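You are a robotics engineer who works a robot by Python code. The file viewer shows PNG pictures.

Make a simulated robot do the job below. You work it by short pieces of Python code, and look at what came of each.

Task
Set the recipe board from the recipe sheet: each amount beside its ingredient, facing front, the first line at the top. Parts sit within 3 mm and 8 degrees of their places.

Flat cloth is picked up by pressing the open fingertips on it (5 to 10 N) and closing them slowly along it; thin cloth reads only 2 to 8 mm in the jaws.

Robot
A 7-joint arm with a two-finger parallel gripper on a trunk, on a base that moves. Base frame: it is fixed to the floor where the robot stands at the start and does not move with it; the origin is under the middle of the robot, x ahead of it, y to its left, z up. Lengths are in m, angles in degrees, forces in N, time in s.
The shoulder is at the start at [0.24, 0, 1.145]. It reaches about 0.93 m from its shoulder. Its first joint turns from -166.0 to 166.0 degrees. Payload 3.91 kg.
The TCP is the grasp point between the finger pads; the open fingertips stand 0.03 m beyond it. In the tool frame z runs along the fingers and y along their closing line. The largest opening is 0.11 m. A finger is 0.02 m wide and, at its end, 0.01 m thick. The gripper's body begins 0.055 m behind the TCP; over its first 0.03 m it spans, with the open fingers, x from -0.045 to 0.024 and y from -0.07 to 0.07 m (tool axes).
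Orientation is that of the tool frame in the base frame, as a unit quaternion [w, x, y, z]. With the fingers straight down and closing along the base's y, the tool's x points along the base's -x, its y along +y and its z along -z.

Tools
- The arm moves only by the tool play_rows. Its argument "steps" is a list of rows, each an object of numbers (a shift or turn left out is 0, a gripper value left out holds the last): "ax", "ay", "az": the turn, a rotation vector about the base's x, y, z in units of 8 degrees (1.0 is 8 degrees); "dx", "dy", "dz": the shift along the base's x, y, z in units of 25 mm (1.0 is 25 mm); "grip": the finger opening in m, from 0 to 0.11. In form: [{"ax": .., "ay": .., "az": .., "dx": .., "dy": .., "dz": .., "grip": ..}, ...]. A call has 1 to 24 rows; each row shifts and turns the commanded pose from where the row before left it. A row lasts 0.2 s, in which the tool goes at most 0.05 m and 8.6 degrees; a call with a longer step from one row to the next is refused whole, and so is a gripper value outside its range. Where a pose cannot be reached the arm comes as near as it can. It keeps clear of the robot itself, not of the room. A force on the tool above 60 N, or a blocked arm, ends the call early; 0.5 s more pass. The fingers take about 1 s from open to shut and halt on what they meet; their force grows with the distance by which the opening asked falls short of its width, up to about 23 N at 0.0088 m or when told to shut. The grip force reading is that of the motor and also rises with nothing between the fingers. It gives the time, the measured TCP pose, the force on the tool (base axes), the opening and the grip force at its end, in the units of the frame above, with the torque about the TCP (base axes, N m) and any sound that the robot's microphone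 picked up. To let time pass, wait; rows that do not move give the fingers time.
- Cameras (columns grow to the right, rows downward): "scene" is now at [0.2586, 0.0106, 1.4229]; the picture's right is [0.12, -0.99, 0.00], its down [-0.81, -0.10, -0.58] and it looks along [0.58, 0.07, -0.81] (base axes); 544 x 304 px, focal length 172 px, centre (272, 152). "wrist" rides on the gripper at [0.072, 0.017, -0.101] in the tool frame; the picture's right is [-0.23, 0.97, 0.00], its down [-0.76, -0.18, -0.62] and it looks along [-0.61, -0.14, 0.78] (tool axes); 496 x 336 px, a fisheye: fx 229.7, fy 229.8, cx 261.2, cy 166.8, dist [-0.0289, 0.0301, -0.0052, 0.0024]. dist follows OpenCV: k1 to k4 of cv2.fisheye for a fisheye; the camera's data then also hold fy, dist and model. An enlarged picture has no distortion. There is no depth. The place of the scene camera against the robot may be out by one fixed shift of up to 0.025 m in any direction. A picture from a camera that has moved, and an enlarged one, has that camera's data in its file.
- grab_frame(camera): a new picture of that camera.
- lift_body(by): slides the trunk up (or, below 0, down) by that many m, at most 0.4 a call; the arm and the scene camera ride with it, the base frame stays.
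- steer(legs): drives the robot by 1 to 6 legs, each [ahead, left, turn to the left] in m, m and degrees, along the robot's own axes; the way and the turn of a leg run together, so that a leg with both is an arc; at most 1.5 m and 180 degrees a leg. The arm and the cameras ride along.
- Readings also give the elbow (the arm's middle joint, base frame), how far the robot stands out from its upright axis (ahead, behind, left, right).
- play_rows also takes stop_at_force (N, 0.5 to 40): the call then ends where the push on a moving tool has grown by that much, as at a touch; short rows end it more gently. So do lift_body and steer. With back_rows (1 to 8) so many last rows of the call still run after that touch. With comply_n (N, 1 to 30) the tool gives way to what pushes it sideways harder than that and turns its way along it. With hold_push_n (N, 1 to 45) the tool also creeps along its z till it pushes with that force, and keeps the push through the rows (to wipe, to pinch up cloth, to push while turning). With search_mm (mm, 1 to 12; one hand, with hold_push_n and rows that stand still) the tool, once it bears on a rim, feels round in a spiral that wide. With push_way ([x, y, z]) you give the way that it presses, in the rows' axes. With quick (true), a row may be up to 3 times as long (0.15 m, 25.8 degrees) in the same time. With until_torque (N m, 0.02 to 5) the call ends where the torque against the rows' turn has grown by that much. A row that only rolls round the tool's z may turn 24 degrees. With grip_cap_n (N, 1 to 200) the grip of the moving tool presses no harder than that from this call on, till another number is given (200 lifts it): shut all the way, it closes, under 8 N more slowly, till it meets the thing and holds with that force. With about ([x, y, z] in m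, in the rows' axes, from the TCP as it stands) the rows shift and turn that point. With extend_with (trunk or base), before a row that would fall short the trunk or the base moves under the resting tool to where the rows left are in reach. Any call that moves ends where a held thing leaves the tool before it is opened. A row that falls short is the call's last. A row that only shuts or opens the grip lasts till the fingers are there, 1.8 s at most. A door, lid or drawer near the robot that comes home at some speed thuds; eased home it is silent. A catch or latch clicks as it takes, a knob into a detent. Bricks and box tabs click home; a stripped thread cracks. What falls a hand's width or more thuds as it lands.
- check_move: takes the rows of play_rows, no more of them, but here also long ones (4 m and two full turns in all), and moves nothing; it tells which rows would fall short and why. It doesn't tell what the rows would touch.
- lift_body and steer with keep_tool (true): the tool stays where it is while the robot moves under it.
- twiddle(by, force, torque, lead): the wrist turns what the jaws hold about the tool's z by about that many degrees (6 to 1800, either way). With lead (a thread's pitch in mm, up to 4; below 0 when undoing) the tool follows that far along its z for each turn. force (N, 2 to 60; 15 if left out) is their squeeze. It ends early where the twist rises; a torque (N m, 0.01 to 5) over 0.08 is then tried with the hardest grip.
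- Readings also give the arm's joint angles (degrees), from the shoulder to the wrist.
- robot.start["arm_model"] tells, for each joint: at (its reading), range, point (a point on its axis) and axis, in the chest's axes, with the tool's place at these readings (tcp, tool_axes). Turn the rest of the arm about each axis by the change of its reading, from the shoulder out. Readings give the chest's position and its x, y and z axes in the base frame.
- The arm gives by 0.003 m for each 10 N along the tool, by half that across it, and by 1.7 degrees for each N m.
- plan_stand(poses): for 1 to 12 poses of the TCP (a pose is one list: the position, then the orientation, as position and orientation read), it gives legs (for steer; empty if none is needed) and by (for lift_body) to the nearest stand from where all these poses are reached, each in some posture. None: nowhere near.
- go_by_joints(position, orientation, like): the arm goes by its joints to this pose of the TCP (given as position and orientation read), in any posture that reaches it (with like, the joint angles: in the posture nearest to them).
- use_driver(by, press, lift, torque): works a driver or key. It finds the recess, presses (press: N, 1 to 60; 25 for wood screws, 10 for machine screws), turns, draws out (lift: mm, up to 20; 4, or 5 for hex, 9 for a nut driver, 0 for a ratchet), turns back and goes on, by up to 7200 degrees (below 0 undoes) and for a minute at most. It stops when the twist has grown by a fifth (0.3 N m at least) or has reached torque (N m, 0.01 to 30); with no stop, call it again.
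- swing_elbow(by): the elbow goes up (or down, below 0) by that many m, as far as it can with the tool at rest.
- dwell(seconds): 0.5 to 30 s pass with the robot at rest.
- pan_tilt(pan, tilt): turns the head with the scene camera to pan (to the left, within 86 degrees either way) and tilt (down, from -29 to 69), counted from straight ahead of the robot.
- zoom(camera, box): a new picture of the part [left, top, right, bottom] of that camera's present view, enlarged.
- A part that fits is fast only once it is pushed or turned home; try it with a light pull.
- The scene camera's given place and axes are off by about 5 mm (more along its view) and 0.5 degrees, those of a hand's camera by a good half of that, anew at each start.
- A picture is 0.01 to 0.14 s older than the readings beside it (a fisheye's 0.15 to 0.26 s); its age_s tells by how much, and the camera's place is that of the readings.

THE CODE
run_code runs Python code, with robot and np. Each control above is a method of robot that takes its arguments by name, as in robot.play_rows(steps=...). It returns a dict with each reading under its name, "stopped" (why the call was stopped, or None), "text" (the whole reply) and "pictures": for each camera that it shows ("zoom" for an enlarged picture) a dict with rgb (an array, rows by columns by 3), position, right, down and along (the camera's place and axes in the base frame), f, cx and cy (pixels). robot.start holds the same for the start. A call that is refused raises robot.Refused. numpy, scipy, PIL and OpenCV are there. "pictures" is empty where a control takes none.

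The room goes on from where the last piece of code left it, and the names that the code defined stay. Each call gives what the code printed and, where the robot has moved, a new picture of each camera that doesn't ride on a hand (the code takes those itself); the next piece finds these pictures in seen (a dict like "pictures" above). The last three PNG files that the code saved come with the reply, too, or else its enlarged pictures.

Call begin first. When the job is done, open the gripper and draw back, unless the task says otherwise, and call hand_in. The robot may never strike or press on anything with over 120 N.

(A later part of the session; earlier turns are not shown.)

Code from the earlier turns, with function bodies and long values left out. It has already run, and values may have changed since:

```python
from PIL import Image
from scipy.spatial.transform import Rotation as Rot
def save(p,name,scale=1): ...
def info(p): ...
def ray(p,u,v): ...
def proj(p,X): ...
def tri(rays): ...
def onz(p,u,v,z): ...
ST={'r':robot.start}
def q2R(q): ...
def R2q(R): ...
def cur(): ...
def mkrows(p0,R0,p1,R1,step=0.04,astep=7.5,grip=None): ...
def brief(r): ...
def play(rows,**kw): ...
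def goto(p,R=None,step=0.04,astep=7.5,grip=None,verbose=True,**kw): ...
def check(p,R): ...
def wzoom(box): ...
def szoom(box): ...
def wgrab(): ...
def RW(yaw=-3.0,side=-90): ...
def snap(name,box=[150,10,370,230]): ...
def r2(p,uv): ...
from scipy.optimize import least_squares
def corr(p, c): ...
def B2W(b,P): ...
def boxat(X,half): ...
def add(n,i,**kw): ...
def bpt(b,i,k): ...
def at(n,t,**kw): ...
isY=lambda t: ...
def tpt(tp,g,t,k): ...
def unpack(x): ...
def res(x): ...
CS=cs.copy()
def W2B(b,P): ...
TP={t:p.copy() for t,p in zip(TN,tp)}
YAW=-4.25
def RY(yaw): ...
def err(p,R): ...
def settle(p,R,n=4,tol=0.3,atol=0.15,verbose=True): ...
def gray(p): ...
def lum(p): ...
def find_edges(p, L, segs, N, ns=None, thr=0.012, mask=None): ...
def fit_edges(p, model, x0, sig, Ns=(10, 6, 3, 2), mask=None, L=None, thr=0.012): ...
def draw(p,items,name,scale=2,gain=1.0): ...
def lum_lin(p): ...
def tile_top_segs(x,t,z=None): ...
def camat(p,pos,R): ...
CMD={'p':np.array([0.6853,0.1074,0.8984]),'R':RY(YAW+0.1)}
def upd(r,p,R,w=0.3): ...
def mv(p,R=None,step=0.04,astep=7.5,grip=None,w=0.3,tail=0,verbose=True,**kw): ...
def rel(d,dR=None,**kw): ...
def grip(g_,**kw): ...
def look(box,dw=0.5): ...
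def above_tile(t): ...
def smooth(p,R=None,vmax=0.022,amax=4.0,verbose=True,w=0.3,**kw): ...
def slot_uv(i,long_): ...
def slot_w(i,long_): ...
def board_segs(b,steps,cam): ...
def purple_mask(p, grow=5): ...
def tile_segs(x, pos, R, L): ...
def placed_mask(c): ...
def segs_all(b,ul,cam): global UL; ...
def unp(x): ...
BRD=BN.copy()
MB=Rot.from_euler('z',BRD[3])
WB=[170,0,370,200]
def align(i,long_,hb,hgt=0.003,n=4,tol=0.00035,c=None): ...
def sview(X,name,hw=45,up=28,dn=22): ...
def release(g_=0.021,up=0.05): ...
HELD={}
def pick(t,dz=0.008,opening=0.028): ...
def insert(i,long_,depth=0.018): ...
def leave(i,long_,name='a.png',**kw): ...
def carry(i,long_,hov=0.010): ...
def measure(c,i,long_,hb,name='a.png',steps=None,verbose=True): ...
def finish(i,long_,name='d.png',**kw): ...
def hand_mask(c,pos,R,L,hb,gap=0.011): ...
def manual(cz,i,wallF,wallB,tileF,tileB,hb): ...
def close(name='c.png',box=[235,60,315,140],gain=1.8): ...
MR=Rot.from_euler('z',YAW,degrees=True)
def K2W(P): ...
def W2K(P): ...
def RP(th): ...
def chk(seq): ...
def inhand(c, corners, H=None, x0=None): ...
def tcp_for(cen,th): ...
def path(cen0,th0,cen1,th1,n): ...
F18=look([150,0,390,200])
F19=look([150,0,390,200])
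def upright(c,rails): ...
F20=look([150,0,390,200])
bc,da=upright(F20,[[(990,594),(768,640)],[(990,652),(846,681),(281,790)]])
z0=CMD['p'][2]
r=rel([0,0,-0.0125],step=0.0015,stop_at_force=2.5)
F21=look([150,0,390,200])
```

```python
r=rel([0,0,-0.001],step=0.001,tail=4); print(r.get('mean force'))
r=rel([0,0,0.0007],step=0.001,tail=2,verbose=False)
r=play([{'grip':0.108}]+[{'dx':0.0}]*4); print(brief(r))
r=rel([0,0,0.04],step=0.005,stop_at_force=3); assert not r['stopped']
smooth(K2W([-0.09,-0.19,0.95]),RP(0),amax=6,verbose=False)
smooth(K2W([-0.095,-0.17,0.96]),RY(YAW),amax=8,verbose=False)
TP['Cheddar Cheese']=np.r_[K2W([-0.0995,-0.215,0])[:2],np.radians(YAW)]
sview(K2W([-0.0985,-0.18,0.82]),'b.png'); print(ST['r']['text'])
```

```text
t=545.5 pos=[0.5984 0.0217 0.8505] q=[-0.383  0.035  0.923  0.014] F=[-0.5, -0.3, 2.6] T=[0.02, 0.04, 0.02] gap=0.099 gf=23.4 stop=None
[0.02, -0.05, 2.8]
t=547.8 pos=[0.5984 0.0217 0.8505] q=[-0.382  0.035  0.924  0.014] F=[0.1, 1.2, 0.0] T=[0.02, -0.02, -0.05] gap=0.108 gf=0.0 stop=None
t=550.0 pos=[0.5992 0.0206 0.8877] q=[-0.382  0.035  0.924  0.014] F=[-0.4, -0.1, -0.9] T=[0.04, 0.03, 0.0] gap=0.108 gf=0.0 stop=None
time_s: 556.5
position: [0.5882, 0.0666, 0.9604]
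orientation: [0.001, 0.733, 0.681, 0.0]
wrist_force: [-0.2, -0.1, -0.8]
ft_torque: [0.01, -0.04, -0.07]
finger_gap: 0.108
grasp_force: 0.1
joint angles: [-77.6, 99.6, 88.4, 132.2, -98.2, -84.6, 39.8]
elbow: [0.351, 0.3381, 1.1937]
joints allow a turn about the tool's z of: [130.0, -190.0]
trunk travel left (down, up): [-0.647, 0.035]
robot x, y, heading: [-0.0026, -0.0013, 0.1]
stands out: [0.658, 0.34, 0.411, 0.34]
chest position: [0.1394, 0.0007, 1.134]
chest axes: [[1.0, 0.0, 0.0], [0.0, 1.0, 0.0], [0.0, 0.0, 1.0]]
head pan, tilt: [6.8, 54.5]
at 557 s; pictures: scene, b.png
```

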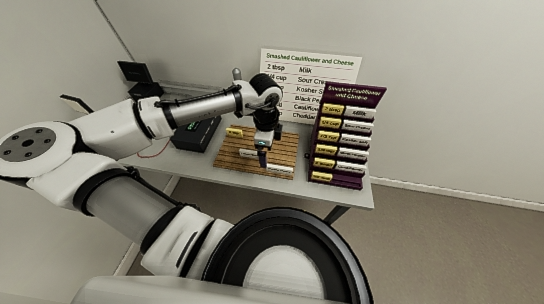

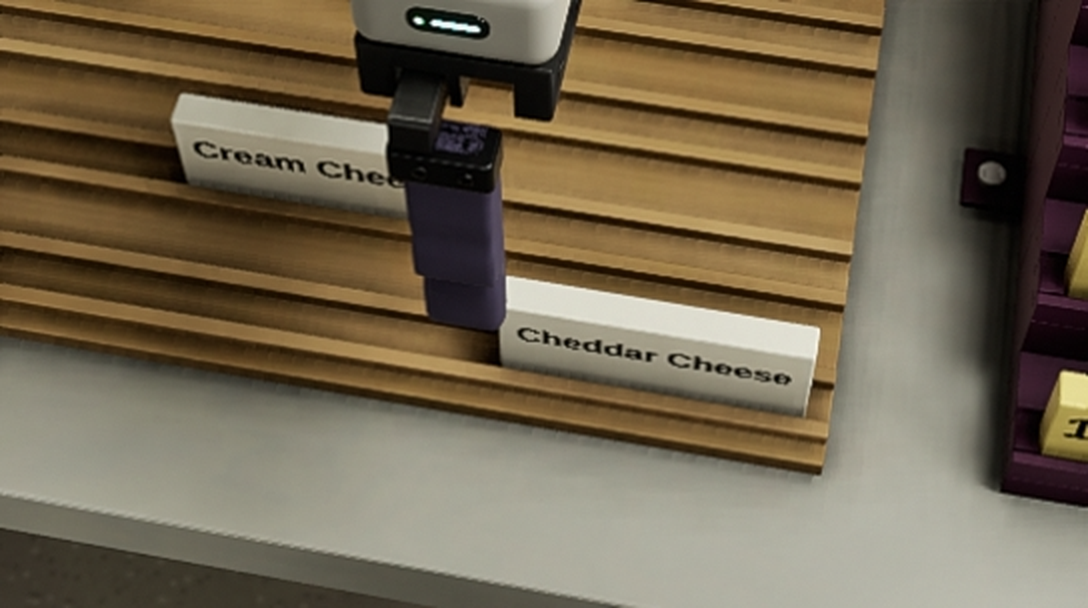

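```python
pick('Cheddar Cheese')
carry(0,True)
rel([0,0,-0.006],step=0.003,tail=1)
c=look(WB); ends,xt,xb=measure(c,0,True,HELD['hb'])
cz=close(box=[225,45,305,125])
sview(slot_w(0,True),'b.png',hw=36,up=22,dn=18);
```

```text
Cheddar Cheese seen [0.5821 0.0243] -4.28 prior [0.5807 0.022 ] rms 0.65 65
t=563.5 pos=[0.5806 0.0245 0.8544] q=[0.001 0.733 0.681 0.   ] F=[-0.1, 0.2, 0.9] T=[0.0, 0.04, -0.01] gap=0.0117 gf=22.5 stop=None
t=567.8 pos=[0.5827 0.0231 0.9255] q=[0.001 0.733 0.681 0.   ] F=[0.0, -0.3, -0.7] T=[-0.03, 0.01, 0.0] gap=0.0116 gf=22.9 stop=None
hb 0.051332360384787945
t=574.3 pos=[ 0.5617 -0.2294  0.8828] q=[0.    0.733 0.681 0.   ] F=[-0.1, 0.7, -1.0] T=[0.01, -0.01, 0.0] gap=0.0116 gf=22.5 stop=None
t=575.4 pos=[ 0.5617 -0.2284  0.8754] q=[0.001 0.733 0.681 0.   ] F=[-0.4, -0.4, -0.2] T=[-0.01, -0.02, -0.04] gap=0.0116 gf=23.1 stop=None
pose corr mm [-0.8   0.13 -1.21] deg [-0.12  0.18  0.06] rms 0.78 n 48 | tile in hand [-1.27  0.15 51.27] [ 0.   -0.48  0.05] rms 0.64 n 58
  bottom ends off slot (u,v,w) mm: left [ 1.36 -1.42  3.36] right [ 1.41 -1.41  4.43]
at 576 s; pictures: scene, a.png, c.png, b.png
```

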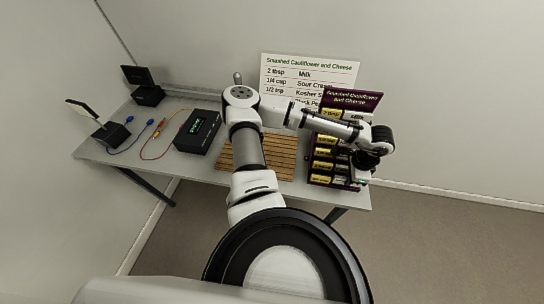

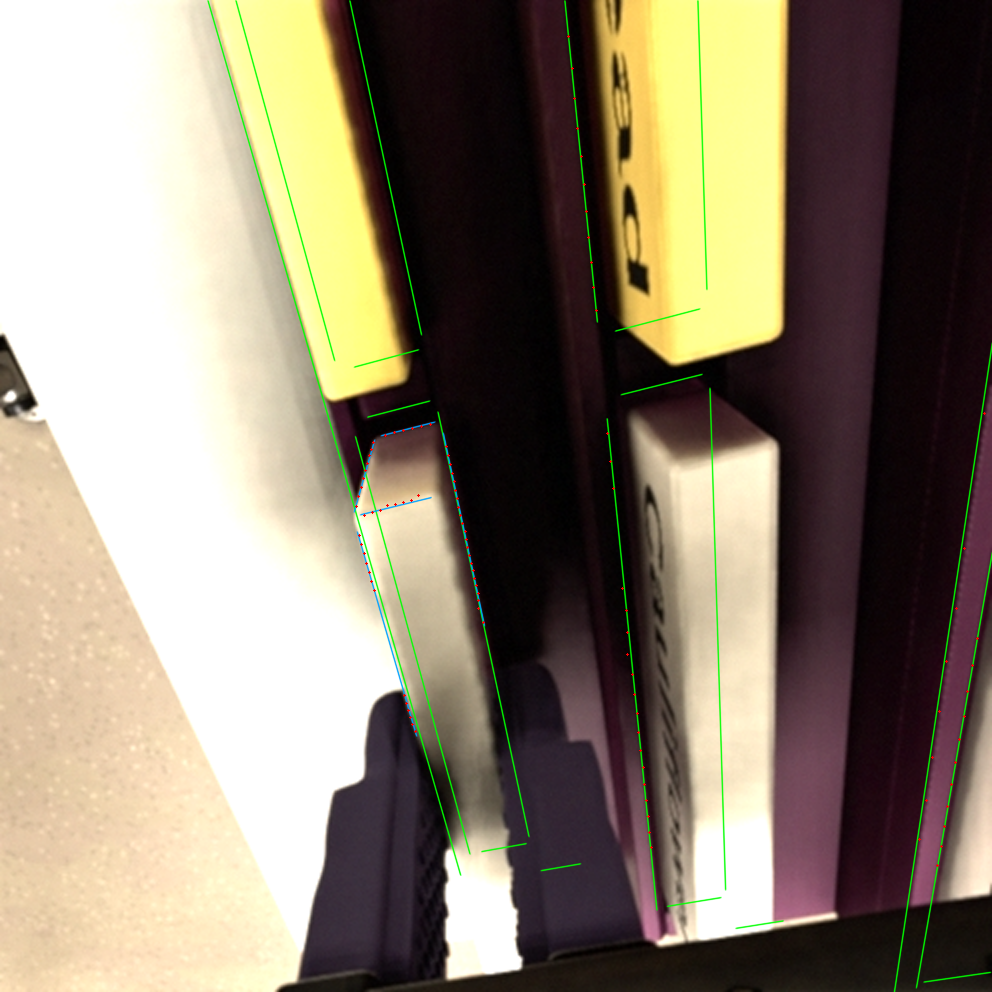

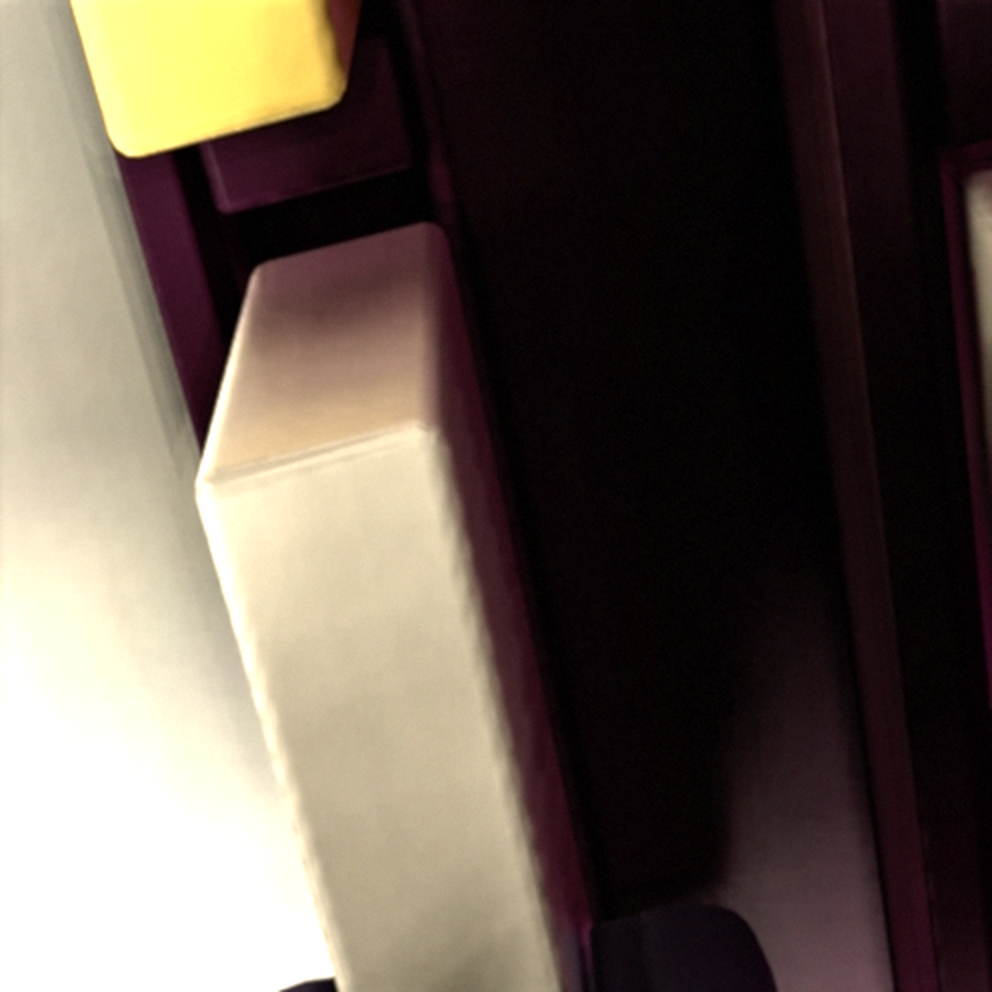

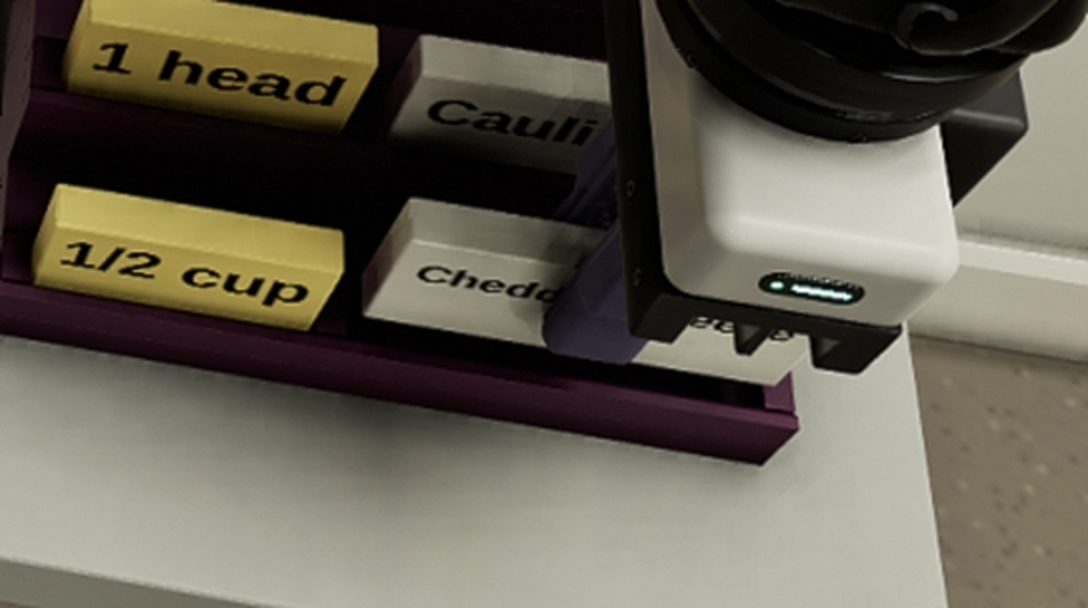

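```python
off=manual(cz,0,(222,215),(412,168),(255,264),(441,219),0.0513)
rel(MB.apply([-off[0]*0.8,-off[1]*0.8,-0.001]),step=0.002,tail=1)
cz=close(box=[225,45,305,125],gain=2.5)
```

```text
wall [ 0.0046 -0.087  -0.0022] [ 0.0168 -0.0872 -0.0022] tile [ 0.0066 -0.0889  0.0043] [ 0.0182 -0.0891  0.0043]
offset mm [ 1.7509 -1.1064  4.2712]
t=576.9 pos=[ 0.5604 -0.2281  0.8747] q=[0.001 0.733 0.681 0.   ] F=[-0.5, 0.1, -0.1] T=[-0.02, 0.01, -0.02] gap=0.0116 gf=23.1 stop=None
at 577 s; pictures: scene, c.png
```

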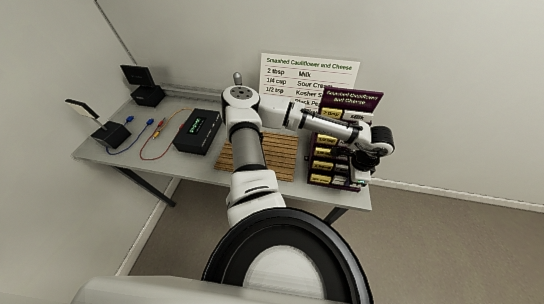

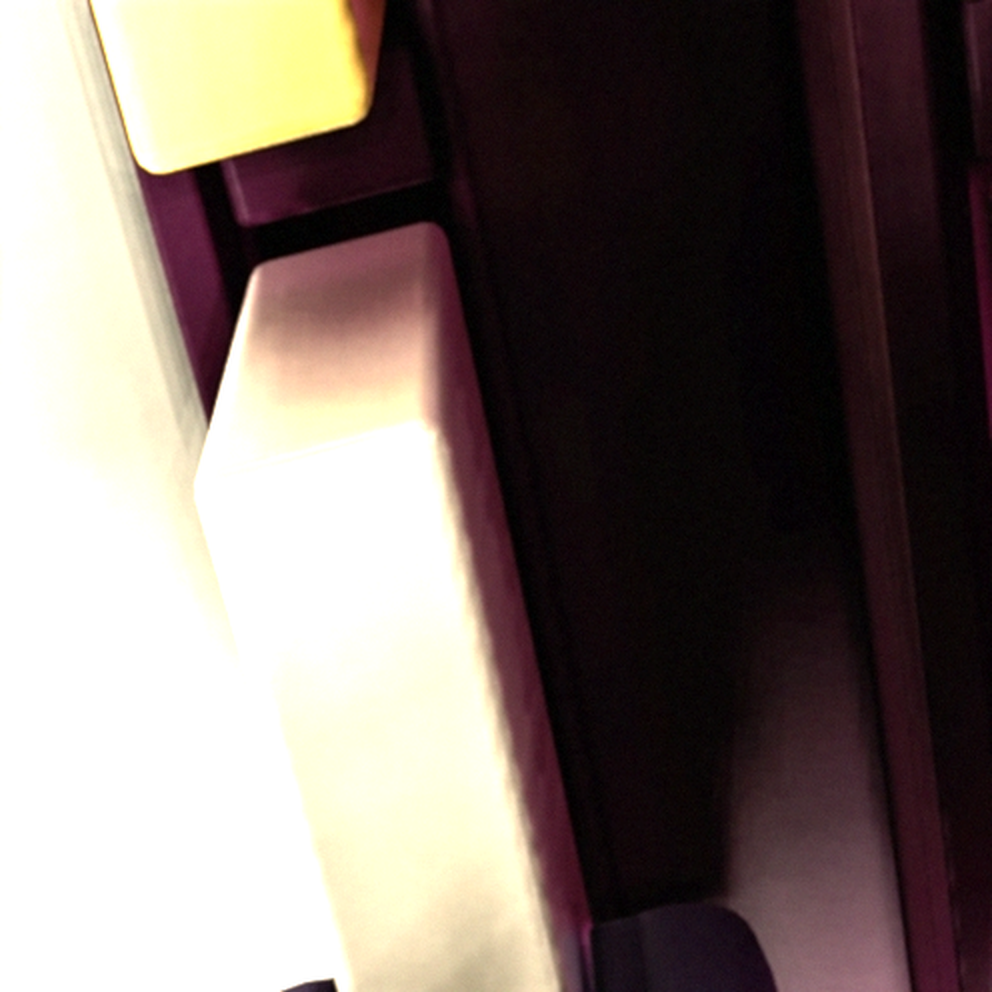

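```python
off=manual(cz,0,(243,228),(435,180),(255,264),(441,219),0.0513)
assert abs(off[1])<0.0006
z0=CMD['p'][2]
r=rel([0,0,-0.018],step=0.002,stop_at_force=3)
sank=z0-r['position'][2]; print('sank',sank)
r=robot.dwell(seconds=0.6); print(r.get('mean force'))
assert sank>0.0135
leave(0,True,name='d.png')
```

```text
wall [ 0.0044 -0.087  -0.0022] [ 0.0167 -0.0871 -0.0022] tile [ 0.0052 -0.0881  0.0033] [ 0.0168 -0.0882  0.0033]
offset mm [ 0.5068 -0.2984  3.2712]
t=580.1 pos=[ 0.5602 -0.2285  0.8588] q=[0.001 0.733 0.681 0.   ] F=[0.1, 0.4, -0.4] T=[-0.03, 0.03, 0.01] gap=0.0116 gf=22.9 stop=stopped in row 10: the force on the tool changed by as much as was asked; the commanded pose now lies on the row's line, as far along as the tool got
sank 0.016909374146236167
[-0.12, -0.04, -0.09]
t=582.1 pos=[ 0.5603 -0.2285  0.8588] q=[0.001 0.733 0.681 0.   ] F=[0.1, -0.1, -0.3] T=[0.02, 0.02, -0.07] gap=0.0211 gf=0.0 stop=None
t=583.7 pos=[ 0.5601 -0.2262  0.8864] q=[0.001 0.733 0.681 0.   ] F=[0.5, -0.2, -0.4] T=[-0.01, -0.01, -0.02] gap=0.0211 gf=0.2 stop=None
at 588 s; pictures: scene, d.png
```

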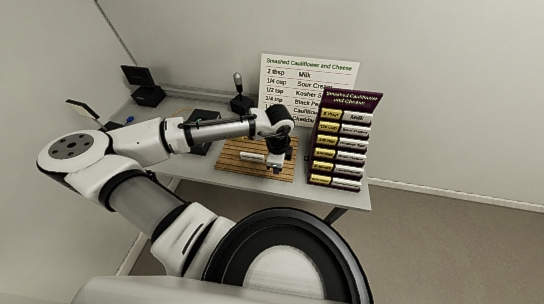

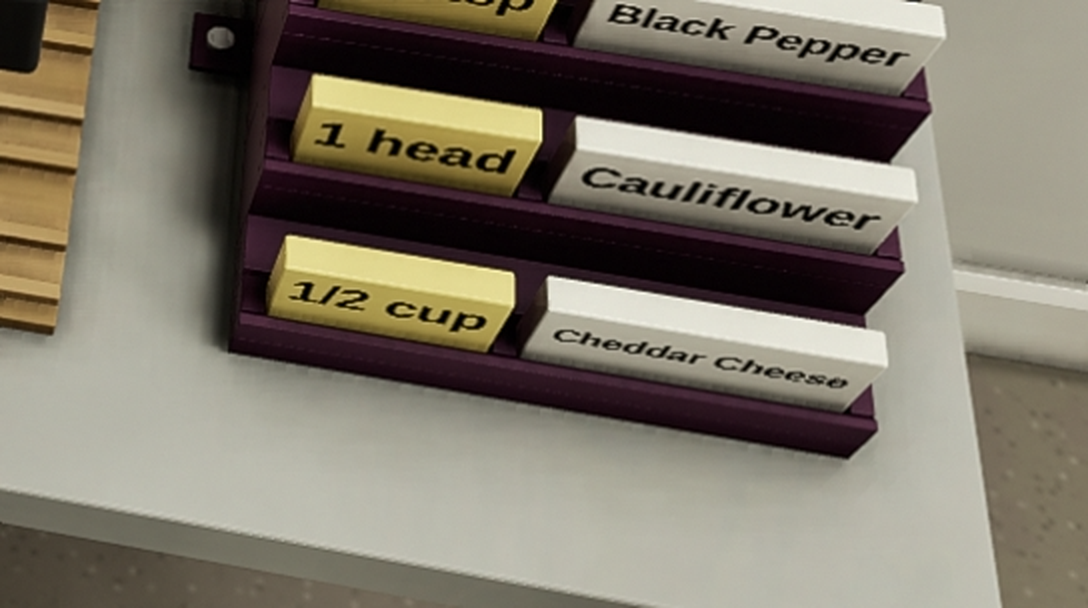

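```python
smooth([0.57,0.02,1.05],RW(side=0),amax=8,vmax=0.04,verbose=False)
play([{'grip':0.11}])
print(chk([([0.53,-0.19,1.03],RP(35))]))
smooth([0.53,-0.19,1.03],RP(35),amax=6,vmax=0.03)
c=look([170,0,350,180]); Fin=c
def tsegs(i,lg,x):
    L=0.1 if lg else 0.07; o=slot_uv(i,lg); H=0.031
    P=lambda u,v,w: B2W(BRD,o+[u,v+x[0],w+x[1]+v*x[2]])[0]
    U,Vv=MB.as_matrix()[:,0],MB.as_matrix()[:,1]
    return [(P(0.0058,L/2-0.003,H),P(0.0058,-L/2+0.003,H),-U),(P(-0.0058,L/2,0.006),P(-0.0058,L/2,H-0.003),None),(P(-0.0058,-L/2,0.006),P(-0.0058,-L/2,H-0.003),None)]
allT=[(i,lg) for i in range(6) for lg in (False,True)]
pos,R=CMD['p'].copy(),CMD['R']; mk=hand_mask(c,pos,R,0,0,gap=0.11); Ll=lum_lin(c)
def mall(x):
    cc=camat(c,pos+x[:3],Rot.from_rotvec(x[3:])*R); return cc,sum([tsegs(i,lg,[0,0,0]) for i,lg in allT],[])
xa,E,rms=fit_edges(c,mall,np.zeros(6),[0.002]*3+[0.005]*3,Ns=(6,4,2),mask=mk,L=Ll,thr=0.03); cc,sg=mall(xa); print(xa,rms,len(E))
for i,lg in allT:
    try:
        x,E_,r_=fit_edges(c,lambda x:(cc,tsegs(i,lg,x)),[0,0,0],[0.003,0.005,0.05],Ns=(6,3,2),mask=mk,L=Ll,thr=0.03)
        print(i,lg,'dv %.1f dw %.1f mm roll %.1f deg n %d'%(x[0]*1e3,x[1]*1e3,np.degrees(x[2]),len(E_)))
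    except Exception as e: print(i,lg,'not seen')
draw(c,[(cc,sg,None,(0,255,0))],'a.png'); Image.open('a.png').rotate(180).save('a.png')
```

```text
(2, 'would fall short: row 2 (row 2: joint 4 at its end (1 is at the shoulder); short by 0.107 m and 18.0 degrees; the last pose is in reach with the trunk moved by -0.1 m; with extend_with the robot looks for a place from which the rows are in reach)')
t=594.7 pos=[ 0.5505 -0.0866  1.0413] q=[ 0.155  0.031  0.987 -0.004] F=[-0.4, -0.5, 0.7] T=[-0.01, 0.03, -0.01] gap=0.1099 gf=0.0 stop=None
[-0.0014  0.0002 -0.0019 -0.0019  0.001  -0.0008] 0.7487613081897952 204
0 False dv 0.1 dw -1.5 mm roll 0.2 deg n 34
0 True dv 0.5 dw -0.0 mm roll 0.3 deg n 19
1 False dv -0.0 dw 0.5 mm roll -0.0 deg n 33
1 True dv -0.3 dw -0.0 mm roll 0.0 deg n 24
2 False dv 0.1 dw -0.1 mm roll -0.3 deg n 33
2 True dv -0.2 dw -0.1 mm roll 0.5 deg n 18
3 False dv -0.9 dw -0.0 mm roll 0.0 deg n 30
3 True dv -0.0 dw 0.2 mm roll 0.0 deg n 12
4 False not seen
4 True not seen
5 False not seen
5 True not seen
at 595 s; pictures: scene, a.png
```

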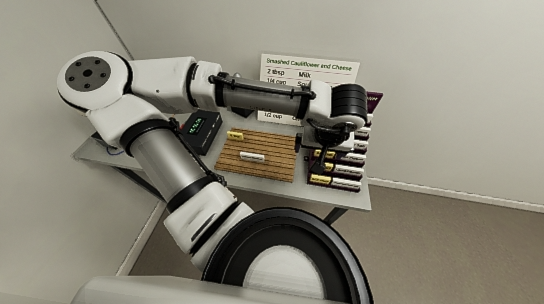

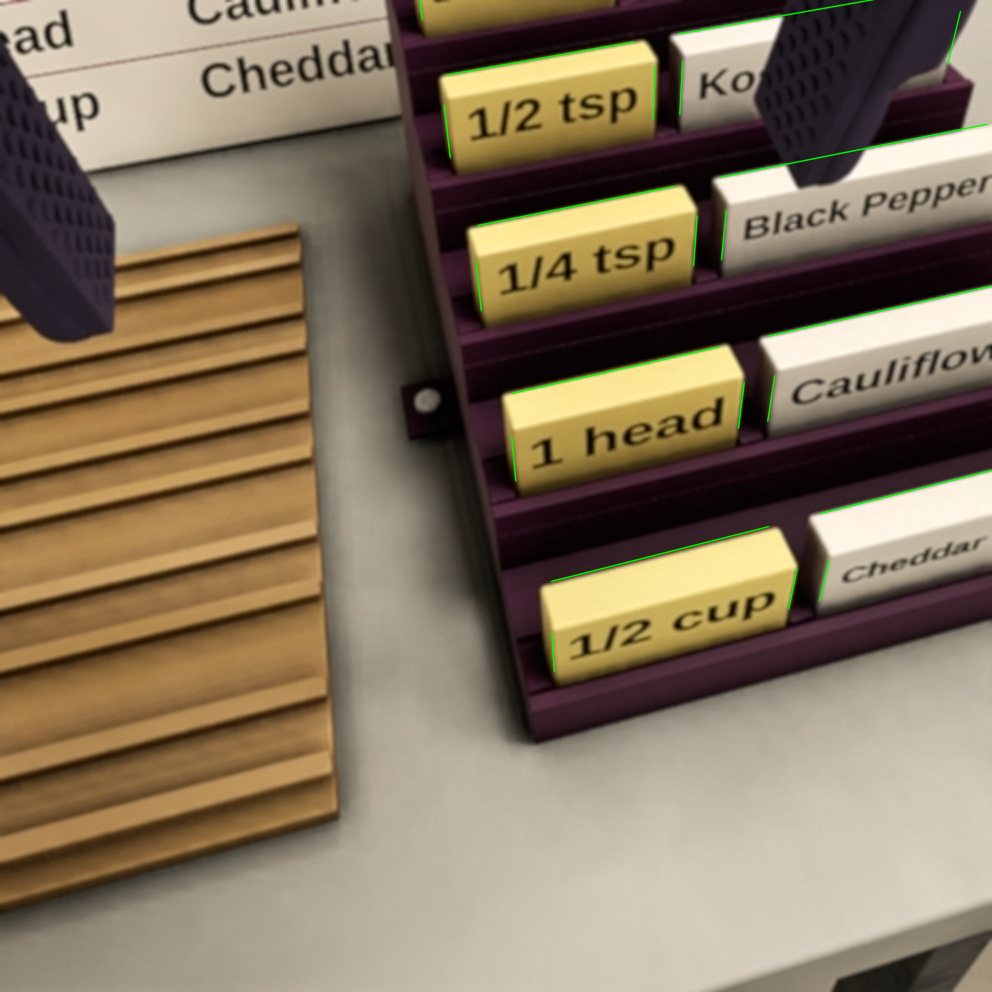

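```python
print(ST['r']['text'])
r=mv(CMD['p']+[0.0,0.04,0.02],step=0.02)
r=smooth([0.58,0.10,1.12],RW(yaw=0,side=0),vmax=0.035)
r=smooth([0.52,0.32,1.17],RW(yaw=0,side=0),vmax=0.04)
r=robot.dwell(seconds=2); ST['r']=r
for nm,rows_,X in [('a.png',(3,4,5),slot_w(4,True)+[0,0.04,0.015]),('b.png',(0,1,2),slot_w(1,True)+[0,0.04,0.015])]:
    sz=sview(X,nm,hw=50,up=30,dn=26); sc=corr(sz,CS); Ll=lum_lin(sz)
    TT=[(i,lg) for i in rows_ for lg in (False,True)]
    def mall(x):
        q=dict(sc); q['position']=sc['position']+x
        return q,sum([tsegs(i,lg,[0,0,0]) for i,lg in TT],[])
    xa,E,rms=fit_edges(sz,mall,np.zeros(3),[0.003]*3,Ns=(8,4,2),L=Ll,thr=0.03); cc,sg=mall(xa); print(xa,rms,len(E))
    for i,lg in TT:
        x,E_,r_=fit_edges(sz,lambda x:(cc,tsegs(i,lg,x)),[0,0,0],[0.003,0.005,0.05],Ns=(6,3,2),L=Ll,thr=0.03)
        print(i,lg,'dv %.1f dw %.1f mm roll %.1f deg n %d'%(x[0]*1e3,x[1]*1e3,np.degrees(x[2]),len(E_)))
    draw(sz,[(cc,sg,None,(0,255,0))],nm)
save(szoom([205,45,395,200]),'c.png',2)
```

```text
time_s: 595.2
position: [0.5508, -0.0867, 1.0412]
orientation: [0.154, 0.031, 0.987, -0.004]
wrist_force: [0.2, 0.0, -1.1]
mean force: [-0.42, -0.02, -0.03]
ft_torque: [0.0, 0.01, 0.0]
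finger_gap: 0.1099
grasp_force: 0.1
joint angles: [-58.8, 107.0, 76.5, 146.7, -92.7, -81.9, -87.3]
elbow: [0.45, 0.2753, 1.2665]
trunk travel left (down, up): [-0.669, 0.014]
robot x, y, heading: [-0.0026, -0.0013, 0.1]
stands out: [0.576, 0.34, 0.342, 0.34]
chest position: [0.1397, 0.0001, 1.1535]
chest axes: [[1.0, 0.0, 0.0], [0.0, 1.0, 0.0], [0.0, 0.0, 1.0]]
head pan, tilt: [6.8, 54.5]
t=596.3 pos=[ 0.5506 -0.0473  1.0609] q=[ 0.154  0.031  0.987 -0.004] F=[1.0, -0.2, -0.6] T=[0.0, -0.01, 0.04] gap=0.1099 gf=0.0 stop=None
t=598.1 pos=[0.5787 0.0993 1.1195] q=[-0.002  0.002  1.    -0.003] F=[-0.1, -0.7, 0.0] T=[-0.01, -0.05, 0.05] gap=0.1099 gf=0.1 stop=None
t=600.5 pos=[0.5181 0.3196 1.1702] q=[-0.002  0.002  1.    -0.003] F=[0.5, 0.1, 0.2] T=[0.0, -0.01, -0.01] gap=0.1099 gf=0.0 stop=None
[-0.0025  0.0021  0.0035] 0.6677592024996657 209
3 False dv -0.2 dw -0.1 mm roll 0.2 deg n 34
3 True dv 0.3 dw -0.3 mm roll 0.5 deg n 36
4 False dv 0.9 dw 0.5 mm roll 0.4 deg n 35
4 True dv 0.3 dw 0.0 mm roll 0.4 deg n 37
5 False dv -0.4 dw -0.1 mm roll 0.3 deg n 36
5 True dv -0.3 dw 0.1 mm roll 0.4 deg n 38
[-0.0003  0.0002  0.0011] 0.7547443377553003 189
0 False dv 0.1 dw -0.8 mm roll 0.3 deg n 31
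0 True dv 0.3 dw 0.1 mm roll 0.6 deg n 31
1 False dv 0.0 dw 0.8 mm roll 0.2 deg n 31
1 True dv -0.5 dw 0.0 mm roll 0.3 deg n 31
2 False dv 0.0 dw 0.1 mm roll -0.1 deg n 31
2 True dv -0.6 dw -0.3 mm roll 0.8 deg n 35
at 603 s; pictures: scene, a.png, b.png, c.png
```

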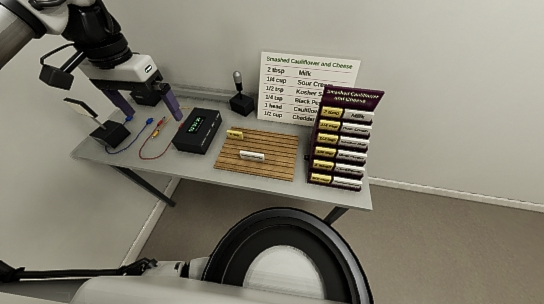

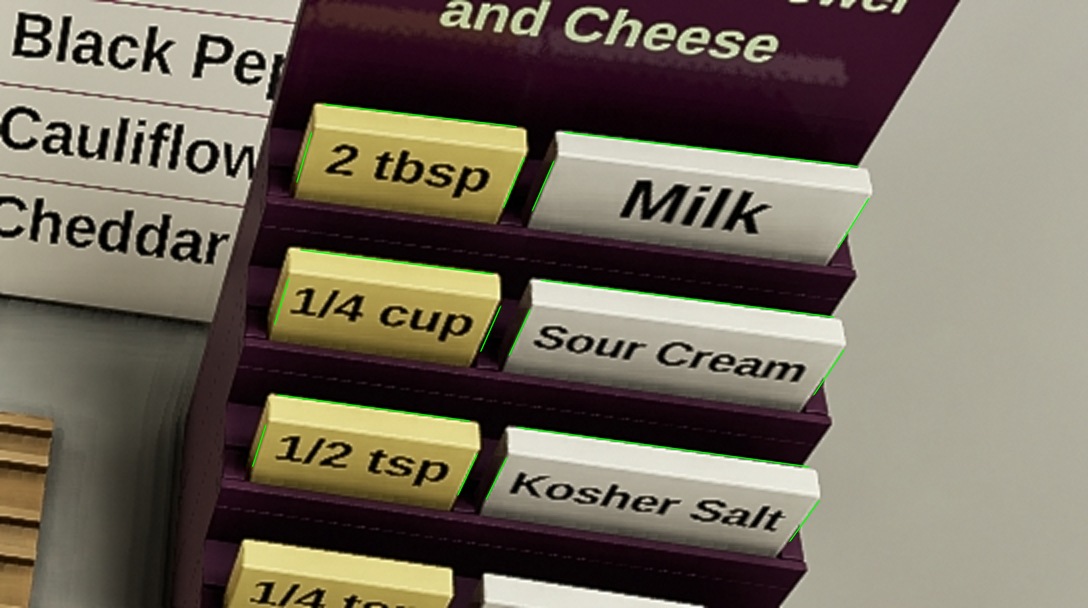

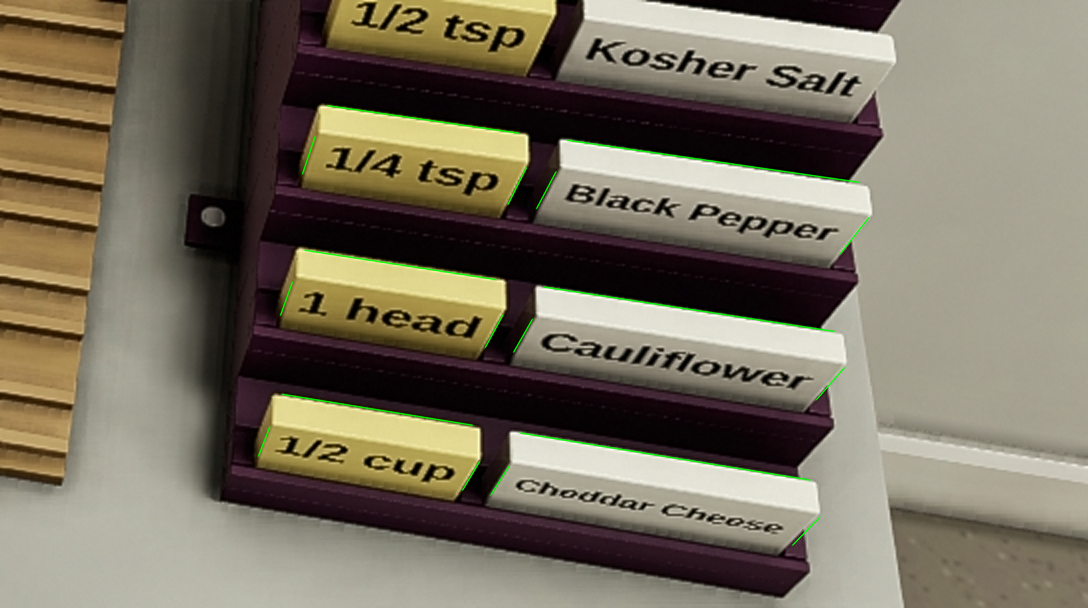

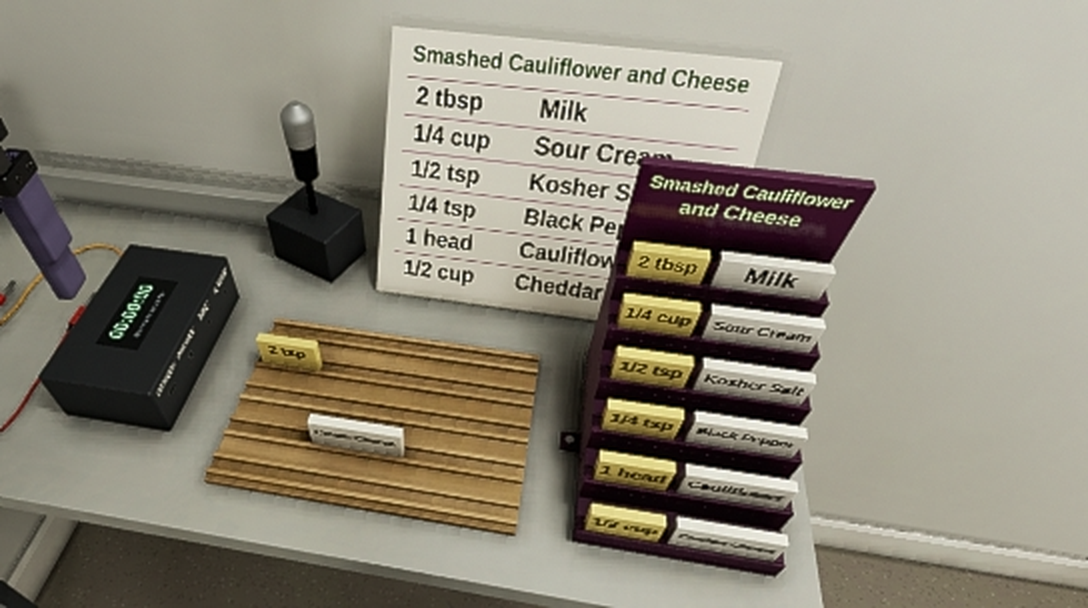

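Request:
hand_in()

```text
Handed in.
```

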